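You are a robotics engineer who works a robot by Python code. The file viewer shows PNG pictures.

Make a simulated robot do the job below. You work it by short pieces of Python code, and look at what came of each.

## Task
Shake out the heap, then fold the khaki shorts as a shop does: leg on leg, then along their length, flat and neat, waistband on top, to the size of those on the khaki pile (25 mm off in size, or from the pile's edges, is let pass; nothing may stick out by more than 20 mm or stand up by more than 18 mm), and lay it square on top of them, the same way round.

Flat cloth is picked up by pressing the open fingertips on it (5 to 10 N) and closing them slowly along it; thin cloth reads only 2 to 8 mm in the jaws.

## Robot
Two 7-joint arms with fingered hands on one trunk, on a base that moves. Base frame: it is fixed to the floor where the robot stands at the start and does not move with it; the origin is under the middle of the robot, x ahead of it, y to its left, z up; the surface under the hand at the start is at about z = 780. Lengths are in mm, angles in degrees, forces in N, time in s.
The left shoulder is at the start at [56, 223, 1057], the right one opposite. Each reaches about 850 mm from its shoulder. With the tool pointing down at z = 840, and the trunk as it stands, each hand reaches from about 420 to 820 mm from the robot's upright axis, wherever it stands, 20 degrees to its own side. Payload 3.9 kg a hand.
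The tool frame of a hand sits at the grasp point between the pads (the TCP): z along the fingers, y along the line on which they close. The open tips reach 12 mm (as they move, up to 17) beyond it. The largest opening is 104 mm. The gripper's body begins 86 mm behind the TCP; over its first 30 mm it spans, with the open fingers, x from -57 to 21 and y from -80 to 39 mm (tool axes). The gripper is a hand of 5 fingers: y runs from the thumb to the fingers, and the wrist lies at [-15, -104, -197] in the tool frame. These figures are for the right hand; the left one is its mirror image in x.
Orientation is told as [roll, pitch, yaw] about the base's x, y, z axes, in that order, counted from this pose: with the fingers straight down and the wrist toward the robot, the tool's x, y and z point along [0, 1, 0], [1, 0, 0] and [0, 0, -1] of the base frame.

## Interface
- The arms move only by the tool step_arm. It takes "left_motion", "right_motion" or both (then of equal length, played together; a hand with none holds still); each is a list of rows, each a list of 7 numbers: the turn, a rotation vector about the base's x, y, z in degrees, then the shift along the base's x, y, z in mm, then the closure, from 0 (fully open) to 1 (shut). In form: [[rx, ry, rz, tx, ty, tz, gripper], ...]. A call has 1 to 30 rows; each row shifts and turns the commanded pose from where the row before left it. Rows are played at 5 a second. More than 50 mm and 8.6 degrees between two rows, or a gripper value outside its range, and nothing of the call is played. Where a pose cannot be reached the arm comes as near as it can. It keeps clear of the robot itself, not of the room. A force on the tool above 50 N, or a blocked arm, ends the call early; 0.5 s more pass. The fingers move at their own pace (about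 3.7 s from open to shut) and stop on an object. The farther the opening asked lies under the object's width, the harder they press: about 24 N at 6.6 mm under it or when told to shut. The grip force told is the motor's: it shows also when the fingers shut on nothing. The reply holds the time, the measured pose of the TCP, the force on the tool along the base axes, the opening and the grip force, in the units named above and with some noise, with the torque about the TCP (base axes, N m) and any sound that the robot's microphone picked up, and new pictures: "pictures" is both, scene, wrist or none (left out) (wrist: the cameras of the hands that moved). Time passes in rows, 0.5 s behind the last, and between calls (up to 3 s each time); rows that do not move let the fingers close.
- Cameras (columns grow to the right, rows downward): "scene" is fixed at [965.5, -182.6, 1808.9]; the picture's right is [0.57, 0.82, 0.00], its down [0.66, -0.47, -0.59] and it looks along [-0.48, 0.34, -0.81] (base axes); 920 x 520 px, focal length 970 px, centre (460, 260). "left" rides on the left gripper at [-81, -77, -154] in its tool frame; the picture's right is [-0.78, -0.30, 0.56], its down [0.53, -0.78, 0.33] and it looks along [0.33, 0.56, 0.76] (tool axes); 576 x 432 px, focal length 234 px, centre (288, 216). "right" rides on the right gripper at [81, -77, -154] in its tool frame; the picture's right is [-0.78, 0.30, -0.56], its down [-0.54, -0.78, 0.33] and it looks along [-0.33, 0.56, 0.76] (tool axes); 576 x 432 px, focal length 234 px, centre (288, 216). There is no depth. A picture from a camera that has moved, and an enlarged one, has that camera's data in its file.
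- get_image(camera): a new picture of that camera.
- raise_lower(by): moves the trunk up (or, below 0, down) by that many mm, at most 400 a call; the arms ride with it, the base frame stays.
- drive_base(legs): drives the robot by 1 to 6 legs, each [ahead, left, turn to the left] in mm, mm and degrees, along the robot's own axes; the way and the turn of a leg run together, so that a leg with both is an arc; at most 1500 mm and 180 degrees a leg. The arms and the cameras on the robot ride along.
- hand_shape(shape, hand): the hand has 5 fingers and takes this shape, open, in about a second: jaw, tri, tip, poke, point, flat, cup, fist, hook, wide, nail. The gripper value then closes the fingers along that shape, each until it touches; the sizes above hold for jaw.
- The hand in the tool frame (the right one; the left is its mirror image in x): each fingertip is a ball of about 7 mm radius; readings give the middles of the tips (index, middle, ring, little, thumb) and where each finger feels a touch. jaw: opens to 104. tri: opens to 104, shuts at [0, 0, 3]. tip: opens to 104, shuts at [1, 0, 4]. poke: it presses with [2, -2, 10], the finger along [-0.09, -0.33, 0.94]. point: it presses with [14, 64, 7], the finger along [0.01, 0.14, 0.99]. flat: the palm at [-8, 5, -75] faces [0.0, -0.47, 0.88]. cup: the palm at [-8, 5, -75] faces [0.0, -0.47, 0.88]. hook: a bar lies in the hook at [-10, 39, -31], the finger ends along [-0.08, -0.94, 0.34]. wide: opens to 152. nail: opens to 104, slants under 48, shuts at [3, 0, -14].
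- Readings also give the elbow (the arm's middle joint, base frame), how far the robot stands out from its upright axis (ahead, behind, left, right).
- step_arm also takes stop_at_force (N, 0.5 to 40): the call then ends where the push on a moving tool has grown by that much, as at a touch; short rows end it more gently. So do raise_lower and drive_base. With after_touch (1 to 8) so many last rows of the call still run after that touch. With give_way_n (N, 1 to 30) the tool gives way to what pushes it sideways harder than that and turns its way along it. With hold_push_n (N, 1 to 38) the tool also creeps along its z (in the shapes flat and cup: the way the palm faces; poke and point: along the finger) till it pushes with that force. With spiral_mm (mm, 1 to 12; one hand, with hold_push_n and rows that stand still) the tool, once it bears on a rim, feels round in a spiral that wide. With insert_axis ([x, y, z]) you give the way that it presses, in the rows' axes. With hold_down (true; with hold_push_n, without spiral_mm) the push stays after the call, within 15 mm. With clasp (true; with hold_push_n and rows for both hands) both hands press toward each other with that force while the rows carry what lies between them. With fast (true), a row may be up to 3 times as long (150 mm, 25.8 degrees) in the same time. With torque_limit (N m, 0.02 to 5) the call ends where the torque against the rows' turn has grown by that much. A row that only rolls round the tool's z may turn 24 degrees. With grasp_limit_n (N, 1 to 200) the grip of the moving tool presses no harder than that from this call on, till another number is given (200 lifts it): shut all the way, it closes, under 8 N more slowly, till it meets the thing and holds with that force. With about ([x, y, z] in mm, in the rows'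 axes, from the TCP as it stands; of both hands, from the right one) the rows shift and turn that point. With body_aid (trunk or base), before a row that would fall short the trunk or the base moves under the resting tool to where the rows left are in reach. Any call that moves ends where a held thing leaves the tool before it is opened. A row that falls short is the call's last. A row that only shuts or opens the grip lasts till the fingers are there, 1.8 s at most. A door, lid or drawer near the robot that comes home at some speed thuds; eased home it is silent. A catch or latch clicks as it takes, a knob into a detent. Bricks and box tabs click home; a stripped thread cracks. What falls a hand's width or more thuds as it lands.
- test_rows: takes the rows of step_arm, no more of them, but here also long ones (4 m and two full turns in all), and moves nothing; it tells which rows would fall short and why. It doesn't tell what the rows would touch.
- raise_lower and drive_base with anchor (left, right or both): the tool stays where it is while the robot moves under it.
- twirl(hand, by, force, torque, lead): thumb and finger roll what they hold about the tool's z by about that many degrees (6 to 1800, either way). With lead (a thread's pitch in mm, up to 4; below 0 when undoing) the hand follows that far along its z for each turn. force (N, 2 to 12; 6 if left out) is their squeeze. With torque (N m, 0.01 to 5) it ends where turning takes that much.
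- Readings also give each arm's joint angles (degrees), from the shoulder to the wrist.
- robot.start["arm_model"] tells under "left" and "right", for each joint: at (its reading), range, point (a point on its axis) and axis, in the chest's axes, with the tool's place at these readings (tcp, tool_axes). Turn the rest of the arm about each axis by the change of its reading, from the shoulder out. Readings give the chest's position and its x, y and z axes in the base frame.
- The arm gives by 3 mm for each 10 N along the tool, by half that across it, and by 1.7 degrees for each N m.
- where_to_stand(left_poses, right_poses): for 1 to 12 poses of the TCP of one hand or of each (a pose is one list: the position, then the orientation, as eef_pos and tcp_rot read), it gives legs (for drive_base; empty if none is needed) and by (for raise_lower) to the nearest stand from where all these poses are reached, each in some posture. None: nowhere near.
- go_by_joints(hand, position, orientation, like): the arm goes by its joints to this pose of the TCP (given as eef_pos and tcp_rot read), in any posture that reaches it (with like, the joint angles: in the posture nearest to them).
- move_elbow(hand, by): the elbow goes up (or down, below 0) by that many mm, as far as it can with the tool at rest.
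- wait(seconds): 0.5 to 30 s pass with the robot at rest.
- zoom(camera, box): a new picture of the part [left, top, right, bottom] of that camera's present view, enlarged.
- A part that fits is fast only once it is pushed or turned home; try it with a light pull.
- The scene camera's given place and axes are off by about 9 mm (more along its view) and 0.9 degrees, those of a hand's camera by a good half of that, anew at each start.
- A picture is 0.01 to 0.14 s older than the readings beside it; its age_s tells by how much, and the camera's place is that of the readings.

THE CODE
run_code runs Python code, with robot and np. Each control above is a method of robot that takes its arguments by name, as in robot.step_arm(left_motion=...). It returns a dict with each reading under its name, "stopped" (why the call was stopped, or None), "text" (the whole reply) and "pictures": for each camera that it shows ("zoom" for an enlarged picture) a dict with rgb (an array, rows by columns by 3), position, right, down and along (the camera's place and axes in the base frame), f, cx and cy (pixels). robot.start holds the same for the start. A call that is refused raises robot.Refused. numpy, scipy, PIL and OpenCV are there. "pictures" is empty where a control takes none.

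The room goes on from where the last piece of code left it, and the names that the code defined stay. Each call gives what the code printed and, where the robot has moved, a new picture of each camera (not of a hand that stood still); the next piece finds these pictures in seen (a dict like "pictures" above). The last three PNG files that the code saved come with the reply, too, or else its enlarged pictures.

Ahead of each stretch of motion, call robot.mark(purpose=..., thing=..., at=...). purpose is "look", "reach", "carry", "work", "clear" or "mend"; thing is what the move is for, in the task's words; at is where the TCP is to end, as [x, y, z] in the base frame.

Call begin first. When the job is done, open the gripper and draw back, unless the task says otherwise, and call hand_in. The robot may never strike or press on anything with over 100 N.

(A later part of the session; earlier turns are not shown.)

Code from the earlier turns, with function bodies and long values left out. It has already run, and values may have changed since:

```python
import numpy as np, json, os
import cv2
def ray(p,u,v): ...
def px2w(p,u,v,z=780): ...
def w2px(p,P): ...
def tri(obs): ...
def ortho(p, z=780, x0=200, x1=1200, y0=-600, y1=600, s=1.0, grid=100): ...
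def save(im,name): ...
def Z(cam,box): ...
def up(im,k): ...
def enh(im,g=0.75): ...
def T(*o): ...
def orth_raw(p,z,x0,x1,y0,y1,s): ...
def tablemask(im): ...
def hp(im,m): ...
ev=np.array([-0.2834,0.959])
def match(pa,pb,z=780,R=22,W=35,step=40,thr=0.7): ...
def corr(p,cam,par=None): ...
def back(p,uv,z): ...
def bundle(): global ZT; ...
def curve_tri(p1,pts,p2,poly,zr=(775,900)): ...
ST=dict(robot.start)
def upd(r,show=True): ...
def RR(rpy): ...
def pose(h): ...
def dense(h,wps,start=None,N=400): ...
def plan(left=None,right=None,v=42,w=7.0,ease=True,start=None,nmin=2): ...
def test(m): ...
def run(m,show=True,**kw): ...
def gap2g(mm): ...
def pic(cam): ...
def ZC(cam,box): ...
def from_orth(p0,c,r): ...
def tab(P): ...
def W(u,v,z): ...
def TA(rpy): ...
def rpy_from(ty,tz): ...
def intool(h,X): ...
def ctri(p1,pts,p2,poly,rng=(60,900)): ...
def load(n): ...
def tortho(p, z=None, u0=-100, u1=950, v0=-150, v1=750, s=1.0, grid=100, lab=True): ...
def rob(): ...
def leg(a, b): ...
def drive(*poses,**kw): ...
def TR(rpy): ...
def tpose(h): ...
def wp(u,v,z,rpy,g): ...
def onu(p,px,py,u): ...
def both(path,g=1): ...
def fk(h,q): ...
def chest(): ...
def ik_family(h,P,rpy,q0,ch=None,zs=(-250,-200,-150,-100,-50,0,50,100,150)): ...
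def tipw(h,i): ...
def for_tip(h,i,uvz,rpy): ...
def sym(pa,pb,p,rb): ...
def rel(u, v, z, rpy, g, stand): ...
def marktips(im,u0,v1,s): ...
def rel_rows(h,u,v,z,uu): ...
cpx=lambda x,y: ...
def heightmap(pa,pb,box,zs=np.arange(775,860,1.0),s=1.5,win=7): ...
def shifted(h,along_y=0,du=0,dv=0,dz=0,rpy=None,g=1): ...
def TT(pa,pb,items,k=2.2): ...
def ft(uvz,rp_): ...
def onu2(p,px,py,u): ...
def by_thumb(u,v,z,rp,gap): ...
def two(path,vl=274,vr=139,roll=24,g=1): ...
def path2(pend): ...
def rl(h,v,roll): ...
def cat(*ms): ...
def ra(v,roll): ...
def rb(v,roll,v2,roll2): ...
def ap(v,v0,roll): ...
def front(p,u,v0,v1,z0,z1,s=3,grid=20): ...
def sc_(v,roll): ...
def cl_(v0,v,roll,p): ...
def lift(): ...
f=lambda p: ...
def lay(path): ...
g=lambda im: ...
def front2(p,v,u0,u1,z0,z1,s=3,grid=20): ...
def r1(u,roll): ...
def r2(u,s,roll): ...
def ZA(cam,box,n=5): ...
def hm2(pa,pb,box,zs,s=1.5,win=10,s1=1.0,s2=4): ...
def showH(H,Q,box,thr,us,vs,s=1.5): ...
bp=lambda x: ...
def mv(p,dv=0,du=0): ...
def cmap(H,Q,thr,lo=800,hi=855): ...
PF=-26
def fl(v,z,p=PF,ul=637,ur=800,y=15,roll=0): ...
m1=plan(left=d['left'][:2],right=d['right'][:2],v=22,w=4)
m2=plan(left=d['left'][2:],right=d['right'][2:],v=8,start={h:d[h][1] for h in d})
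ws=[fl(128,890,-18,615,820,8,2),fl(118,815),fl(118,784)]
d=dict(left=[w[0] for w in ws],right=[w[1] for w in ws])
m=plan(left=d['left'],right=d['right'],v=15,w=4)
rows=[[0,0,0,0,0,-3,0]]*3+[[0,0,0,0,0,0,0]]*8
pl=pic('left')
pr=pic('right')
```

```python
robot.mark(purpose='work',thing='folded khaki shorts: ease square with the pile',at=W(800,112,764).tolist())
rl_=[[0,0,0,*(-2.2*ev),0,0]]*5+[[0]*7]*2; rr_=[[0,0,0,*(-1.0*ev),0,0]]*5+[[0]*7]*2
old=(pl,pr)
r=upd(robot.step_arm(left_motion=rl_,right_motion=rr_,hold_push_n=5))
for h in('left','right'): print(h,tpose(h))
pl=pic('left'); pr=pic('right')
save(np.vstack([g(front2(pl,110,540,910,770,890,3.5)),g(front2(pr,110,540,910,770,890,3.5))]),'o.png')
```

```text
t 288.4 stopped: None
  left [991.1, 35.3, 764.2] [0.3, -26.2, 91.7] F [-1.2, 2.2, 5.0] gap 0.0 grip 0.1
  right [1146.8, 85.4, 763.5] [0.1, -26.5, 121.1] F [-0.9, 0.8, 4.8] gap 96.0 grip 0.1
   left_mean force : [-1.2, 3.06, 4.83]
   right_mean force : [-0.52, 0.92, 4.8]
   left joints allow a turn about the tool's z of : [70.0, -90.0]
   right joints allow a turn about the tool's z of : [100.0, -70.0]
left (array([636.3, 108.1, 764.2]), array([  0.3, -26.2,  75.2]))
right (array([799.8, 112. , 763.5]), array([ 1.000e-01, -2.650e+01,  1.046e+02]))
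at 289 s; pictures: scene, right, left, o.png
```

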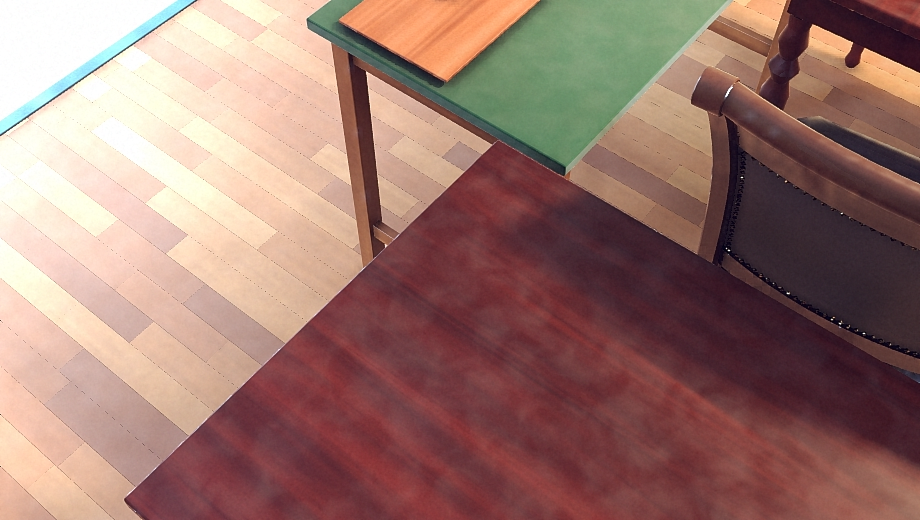

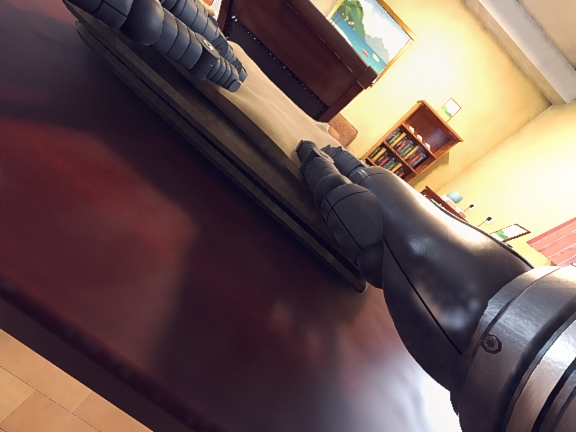

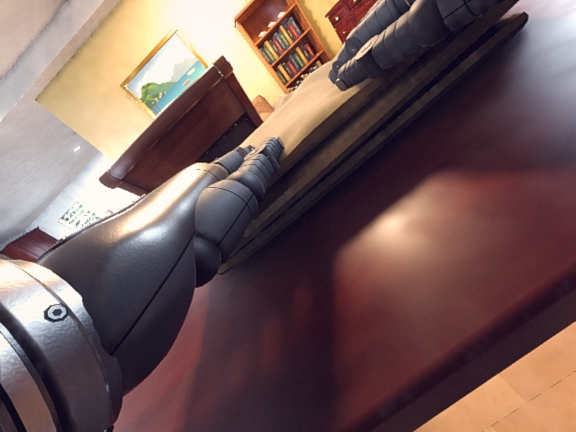

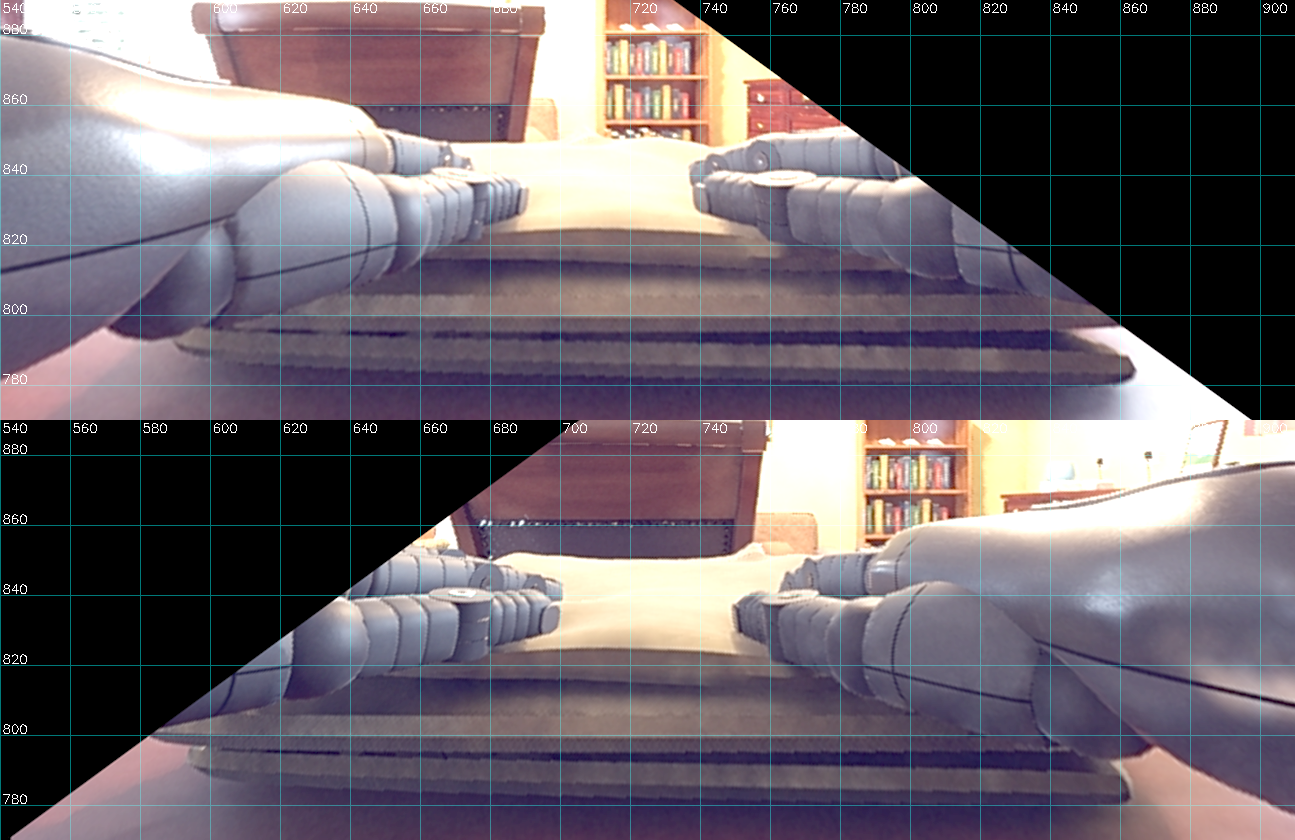

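```python
ws=[fl(109,790,ul=636),fl(110,830,ul=634,ur=802),fl(120,930,-15,605,828,6,3),fl(130,1020,-4,585,850,0,6)]
d=dict(left=[w[0] for w in ws],right=[w[1] for w in ws])
m=plan(left=d['left'],right=d['right'],v=20,w=4); print(len(m['left_motion']),test(m))
robot.mark(purpose='clear',thing='folded khaki shorts: hands off',at=W(850,130,1020).tolist())
r=run(m)
def bbox(cam):
    p=pic(cam); P=np.array([W(u,v,z) for u in(560,900) for v in(85,395) for z in(800,850)]); q=w2px(p,P)
    return [int(max(0,q[:,0].min())),int(max(0,q[:,1].min())),int(min(576,q[:,0].max())),int(min(432,q[:,1].max()))]
def survey():
    zl=ZA('left',bbox('left')); zr=ZA('right',bbox('right'))
    a=bp(tortho(zl,832,600,800,160,320,3,0).astype(np.float32).mean(2)); b=bp(tortho(zr,832,600,800,160,320,3,0).astype(np.float32).mean(2)); o=[]
    for (y,x) in [(80,80),(80,300),(260,80),(260,300),(180,420)]:
        c=cv2.matchTemplate(b[y-20:y+140,x-30:x+150],a[y:y+120,x:x+120],cv2.TM_CCOEFF_NORMED); iy,ix=np.unravel_index(c.argmax(),c.shape); o.append((iy-20)/3)
    zr=mv(zr,float(np.median(o))); print('row offset',np.round(o,1))
    box=(550,910,40,420); H,Q=hm2(zl,zr,box,np.arange(770,865,1.0),win=7)
    showH(H,Q,box,0.42,list(range(565,900,20)),list(range(410,45,-15)))
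    save(np.hstack([up(cmap(H,Q,0.42),1.3),up(tortho(zr,830,*box,1.5,50),1.3)]),'hm.png')
    save(np.hstack([tortho(zl,830,550,910,70,410,2.05,20),tortho(zr,830,550,910,70,410,2.05,20)]),'o.png')
    return zl,zr,H,Q
ZL2,ZR2,H2,Q2=survey()
```

```text
15 {'every row is in reach': ''}
t 292.9 stopped: None
  left [935.7, 40.9, 1016.5] [-6.2, -3.8, 106.3] F [0.1, 0.1, -0.2] gap 96.0 grip 0.1
  right [1190.6, 116.7, 1017.3] [5.9, -3.4, 107.0] F [-0.2, 0.3, -0.3] gap 0.0 grip 0.1
   left joints allow a turn about the tool's z of : [150.0, -140.0]
   right joints allow a turn about the tool's z of : [140.0, -150.0]
row offset [1.3 1.3 1.7 1.3 1.3]
      565  585  605  625  645  665  685  705  725  745  765  785  805  825  845  865  885
 410  799  830  777  777  778  777  778    .    .  811    .    .  780  783    .    .    .
 395  835  840  792  792  793  793  794  781  862    .  828    .  782    .    .    .    .
 380    .    .  808  809  770  770  809  800  770  846    .    .  781    .    .    .    .
 365    .  829  823  825  788  785  787  815  786    .    .  859  782    .    .  808  805
 350    .  829  826  840  807  804  804  829  828  833    .    .  853  770  770    .  821
 335    .  828  829  827  825  827  824  825  828  830    .    .    .  785  788    .  839
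 320  826  830  833  833  839  831  840  830  842  838  833    .  805  806  808  814  848
 305    .    .  833  834  832  829  831  831  830  830  832    .  823  827  828  832    .
 290    .    .  834  836  833  830  832  832  832  832  835  837  829  829  832  836  833
 275    .    .  835  837  833  830  832  832  832  832  835  838  861  831  832  837  835
 260    .    .  835  837  832  830  831  831  830  833  835  838  835  830  831  836  836
 245    .  828  835  837  833  830  830  829  829  832  833  837  837  829  831  834  832
 230    .  831  836  837  833  829  829  829  829  831  832  834  836    .  829  833  825
 215    .  832  837  837  831  829  829  829  829  830  830  831  836    .  829  833    .
 200    .  832  837  835  830  828  829  829  830  829  829  830  833  833  827    .    .
 185    .  832  837  834  830  829  829  831  831  829  829  829  834  835  827    .    .
 170    .  833  838  835  832  831  831  831  832  830  830  830  834  836    .    .    .
 155    .  834  840  838  836  836  834  833  834  832  832  833  835  838    .    .    .
 140    .  836  841  794  841  839  835  834  834  834  834  836  839  771  832    .    .
 125    .    .  839  841  842  837  770  833  834  835  834  836  840  814    .    .    .
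 110    .    .  802  843  852  831  833  829  824  816  826  815  822  817  770    .    .
  95    .    .    .  820  831  833  832  835  832  838  844  847  838    .    .    .    .
  80    .    .    .    .  779    .  782    .    .    .  782  782  780    .    .    .    .
  65    .    .    .    .    .    .    .  782  779  779  783  781    .    .    .    .    .
  50    .    .    .    .    .    .  782  781  781  782    .    .    .    .    .    .    .
at 293 s; pictures: scene, right, left, hm.png, o.png
```

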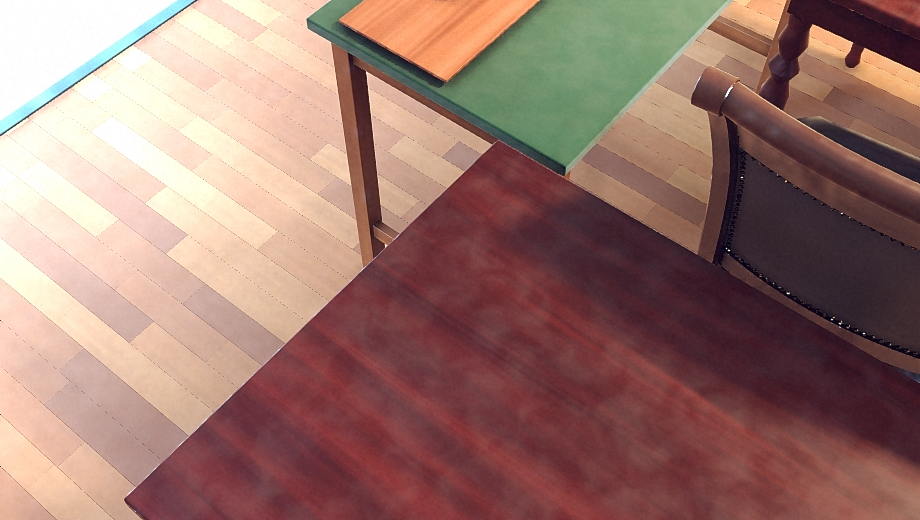

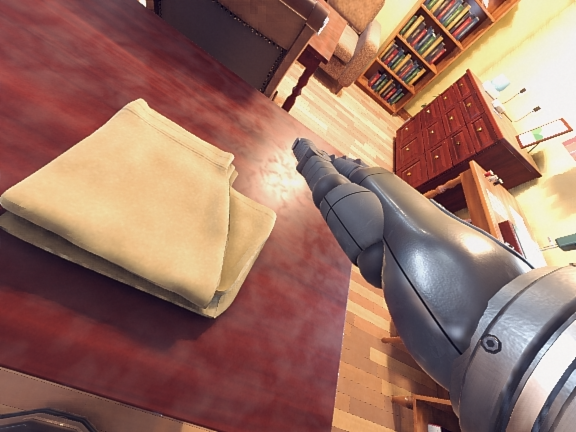

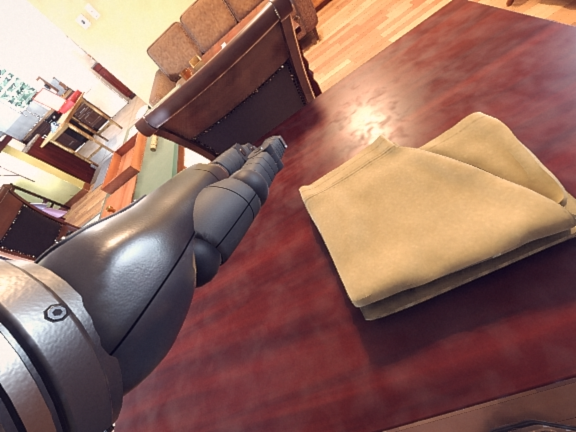

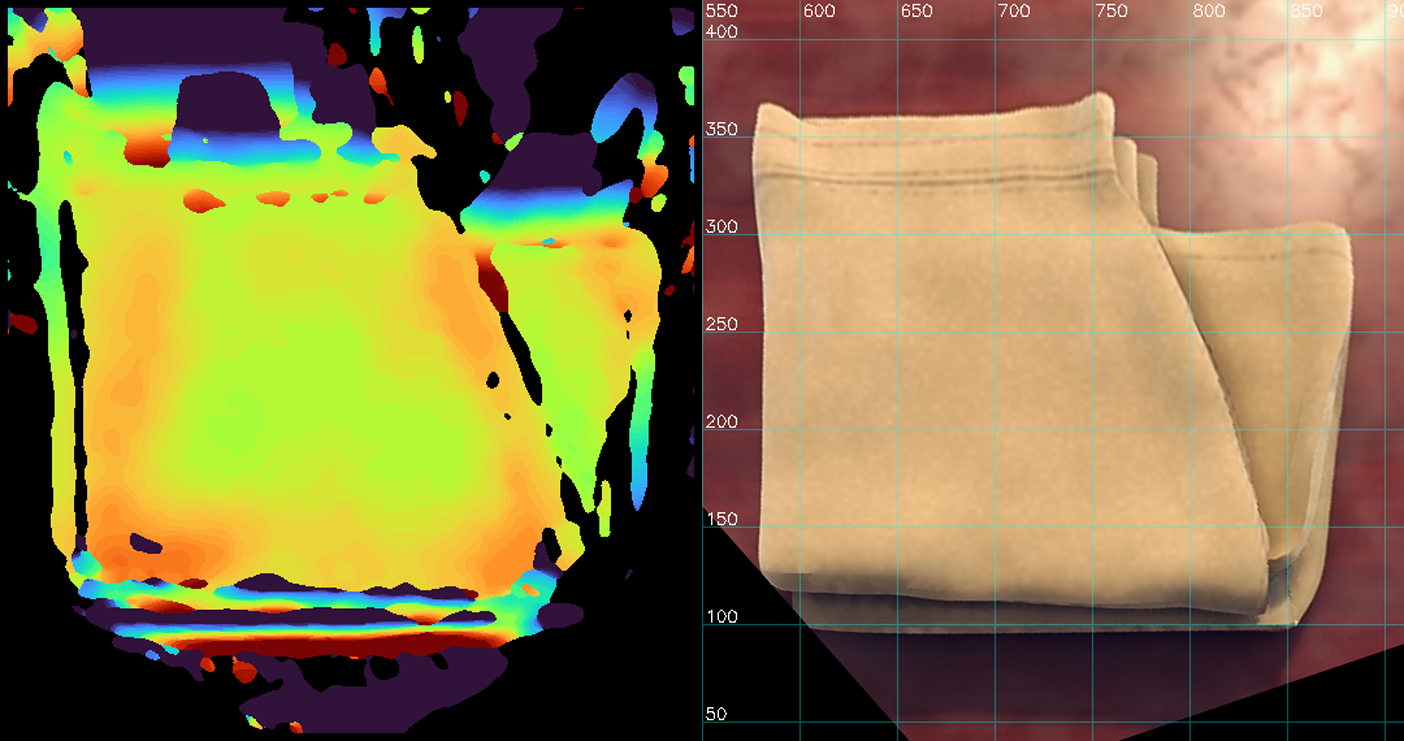

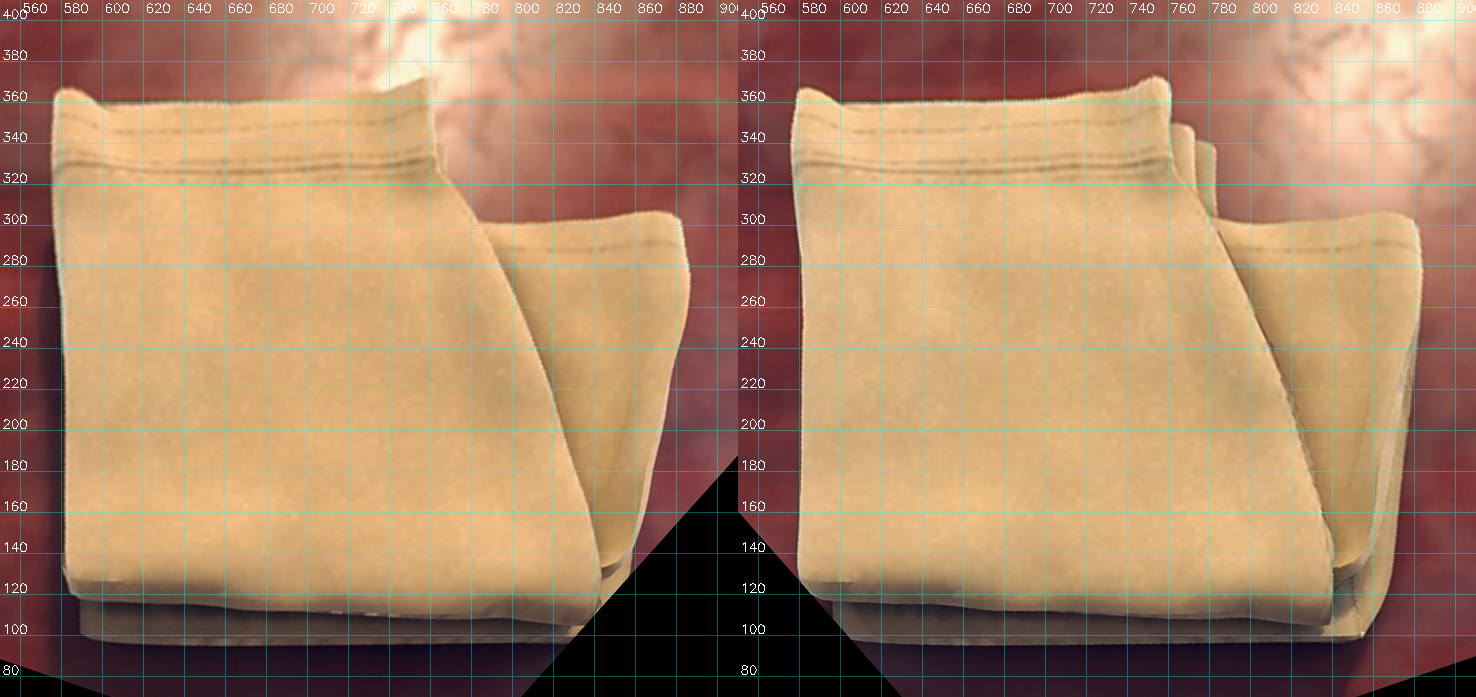

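```python
m=plan(right=[wp(920,250,1000,[4,-2,92],0),wp(985,340,975,[0,0,96],0)],v=24,w=4); t_=test(m); print(len(m['right_motion']),t_)
if 'every row is in reach' in t_:
    robot.mark(purpose='look',thing='folded khaki shorts: hidden hem corner',at=W(985,340,975).tolist())
    r=run(m)
    p=pic('right'); print(tab(p['position']))
    q=w2px(p,np.array([W(u,v,z) for u in(730,920) for v in(200,400) for z in(790,840)]))
    b=[int(max(0,q[:,0].min())),int(max(0,q[:,1].min())),int(min(576,q[:,0].max())),int(min(432,q[:,1].max()))]
    ZR3=ZA('right',b,3); save(up(enh(ZR3['rgb']),1.6),'z.png')
    save(np.hstack([tortho(ZR3,820,700,920,180,410,3.2,20),tortho(ZR2,820,700,920,180,410,3.2,20)]),'o.png')
```

```text
12 {'every row is in reach': ''}
t 296.5 stopped: None
  left [935.8, 40.9, 1016.5] [-6.2, -3.8, 106.2] F [0.0, 0.2, -0.2] gap 96.0 grip 0.0
  right [1259.7, 356.4, 974.7] [0.0, -0.1, 112.1] F [-0.3, 0.2, -0.3] gap 0.0 grip 0.1
   right joints allow a turn about the tool's z of : [50.0, -20.0]
[ 912.39516873  252.64828626 1128.20318196]
at 297 s; pictures: scene, right, z.png, o.png
```

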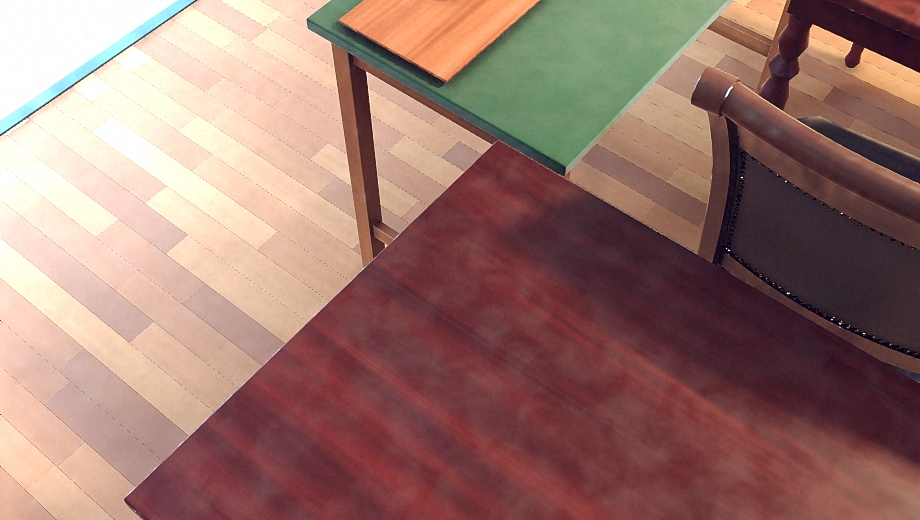

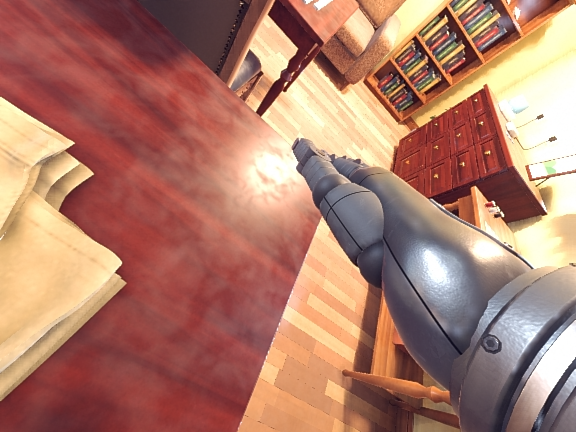

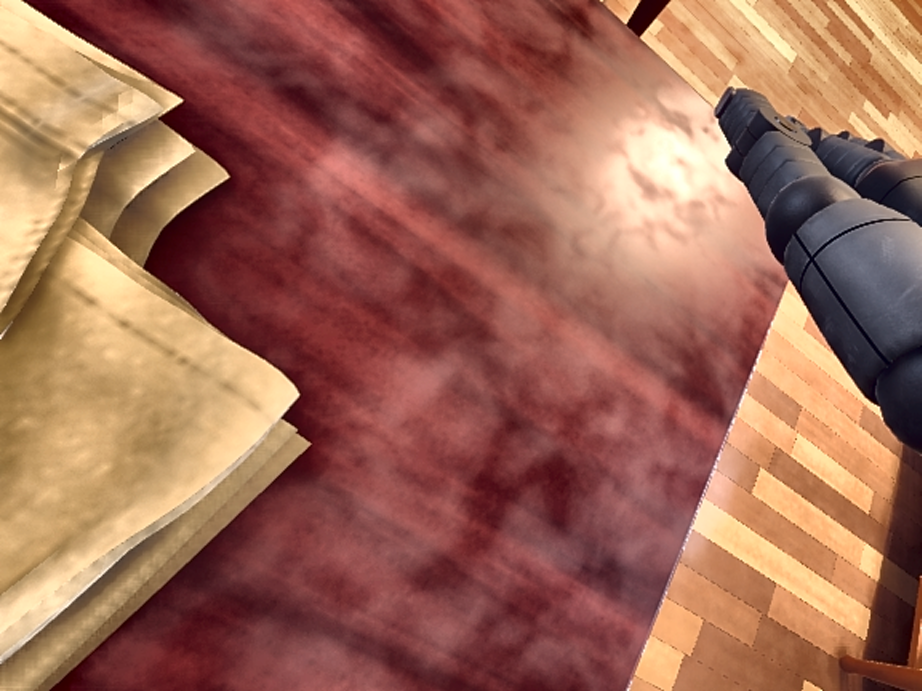

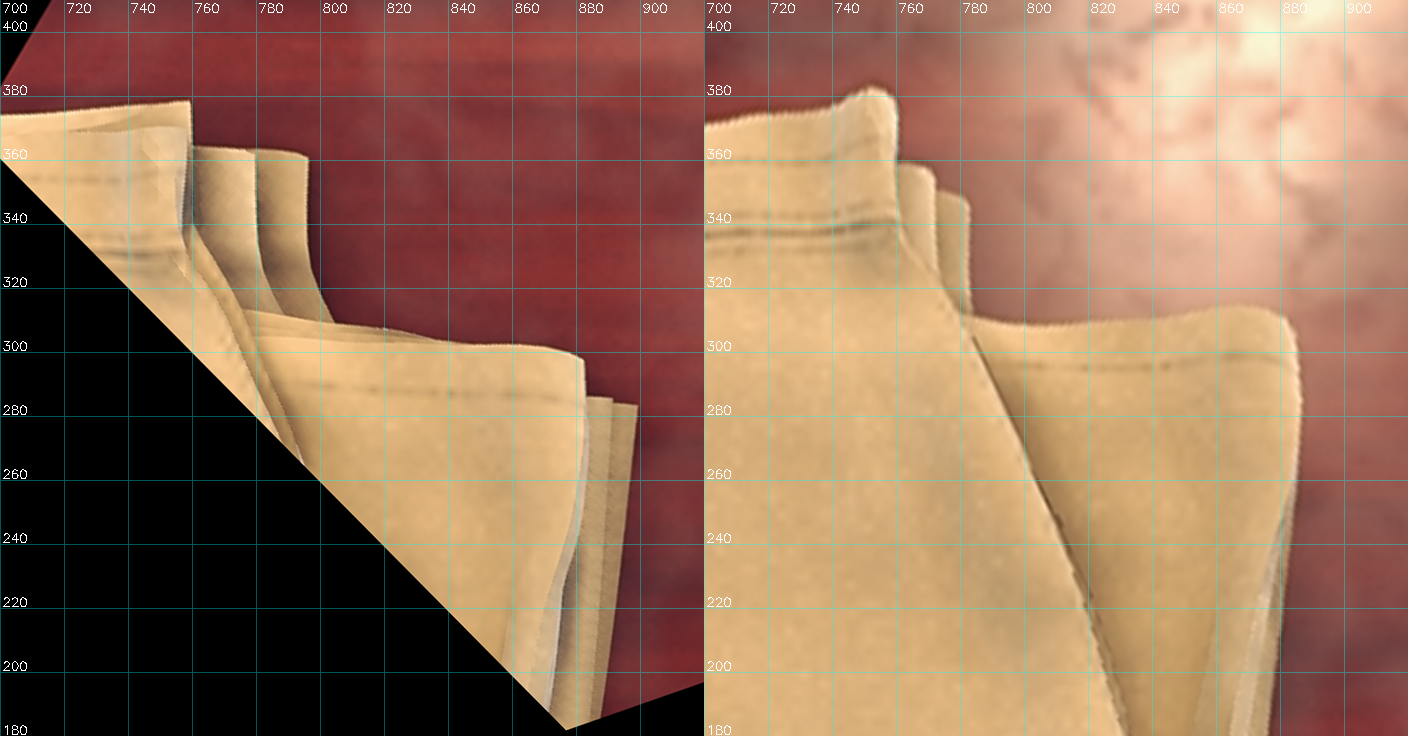

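```python
m=plan(left=[wp(578,70,1030,[-6,-2,90],0)],right=[wp(860,70,1030,[6,-2,90],0)],v=26,w=4); t_=test(m); print(len(m['right_motion']),t_)
robot.mark(purpose='clear',thing='folded khaki shorts: hands clear',at=W(860,70,1030).tolist())
r=run(m,show=False)
for h in('left','right'): r=upd(robot.hand_shape(shape='jaw',hand=h),h=='right')
zl=ZA('left',bbox('left'),2); zr=ZA('right',bbox('right'),2)
save(np.hstack([tortho(zl,828,540,920,70,410,1.9,50),tortho(zr,828,540,920,70,410,1.9,50)]),'o.png')
```

```text
13 {'every row is in reach': ''}
t 301.4 stopped: None
  left [945.9, -17.9, 1030.1] [-6.0, -2.3, 106.3] F [0.2, 0.3, -0.2] gap 97.3 grip 0.0
  right [1216.7, 61.3, 1030.0] [5.8, -2.1, 106.7] F [-0.1, 0.1, -0.2] gap 99.8 grip 0.1
at 302 s; pictures: scene, right, left, o.png
```

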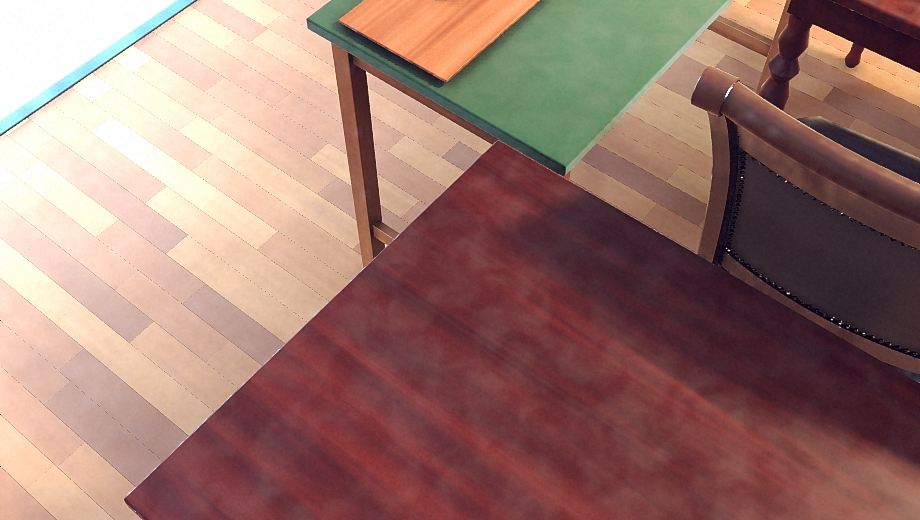

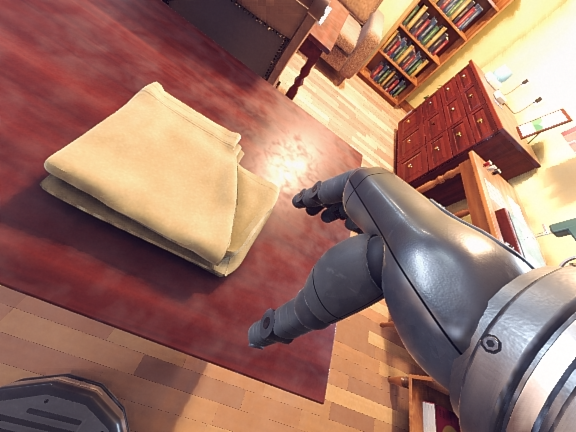

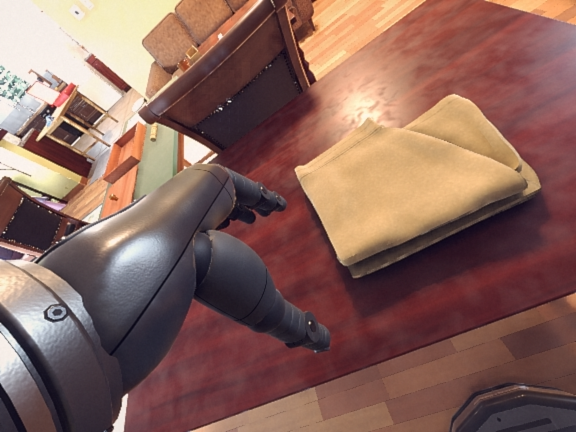

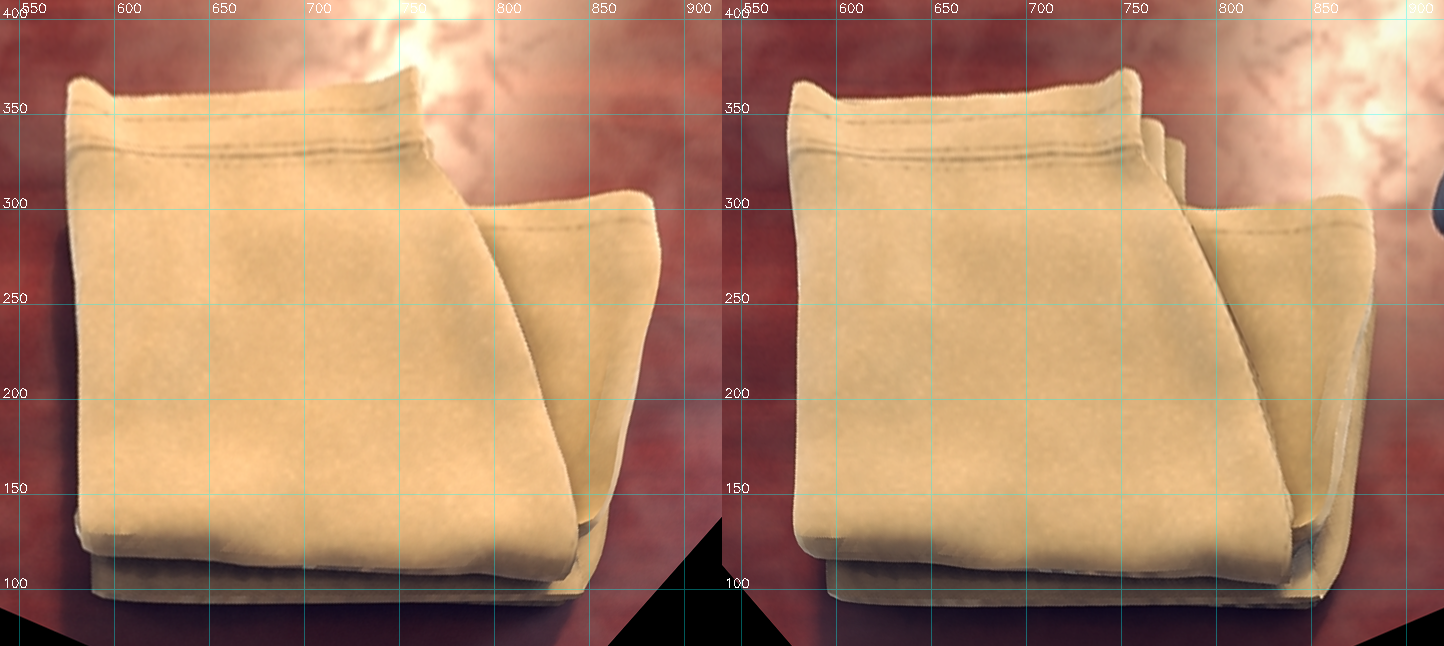

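Request:
hand_in()

```text
Handed in.
```

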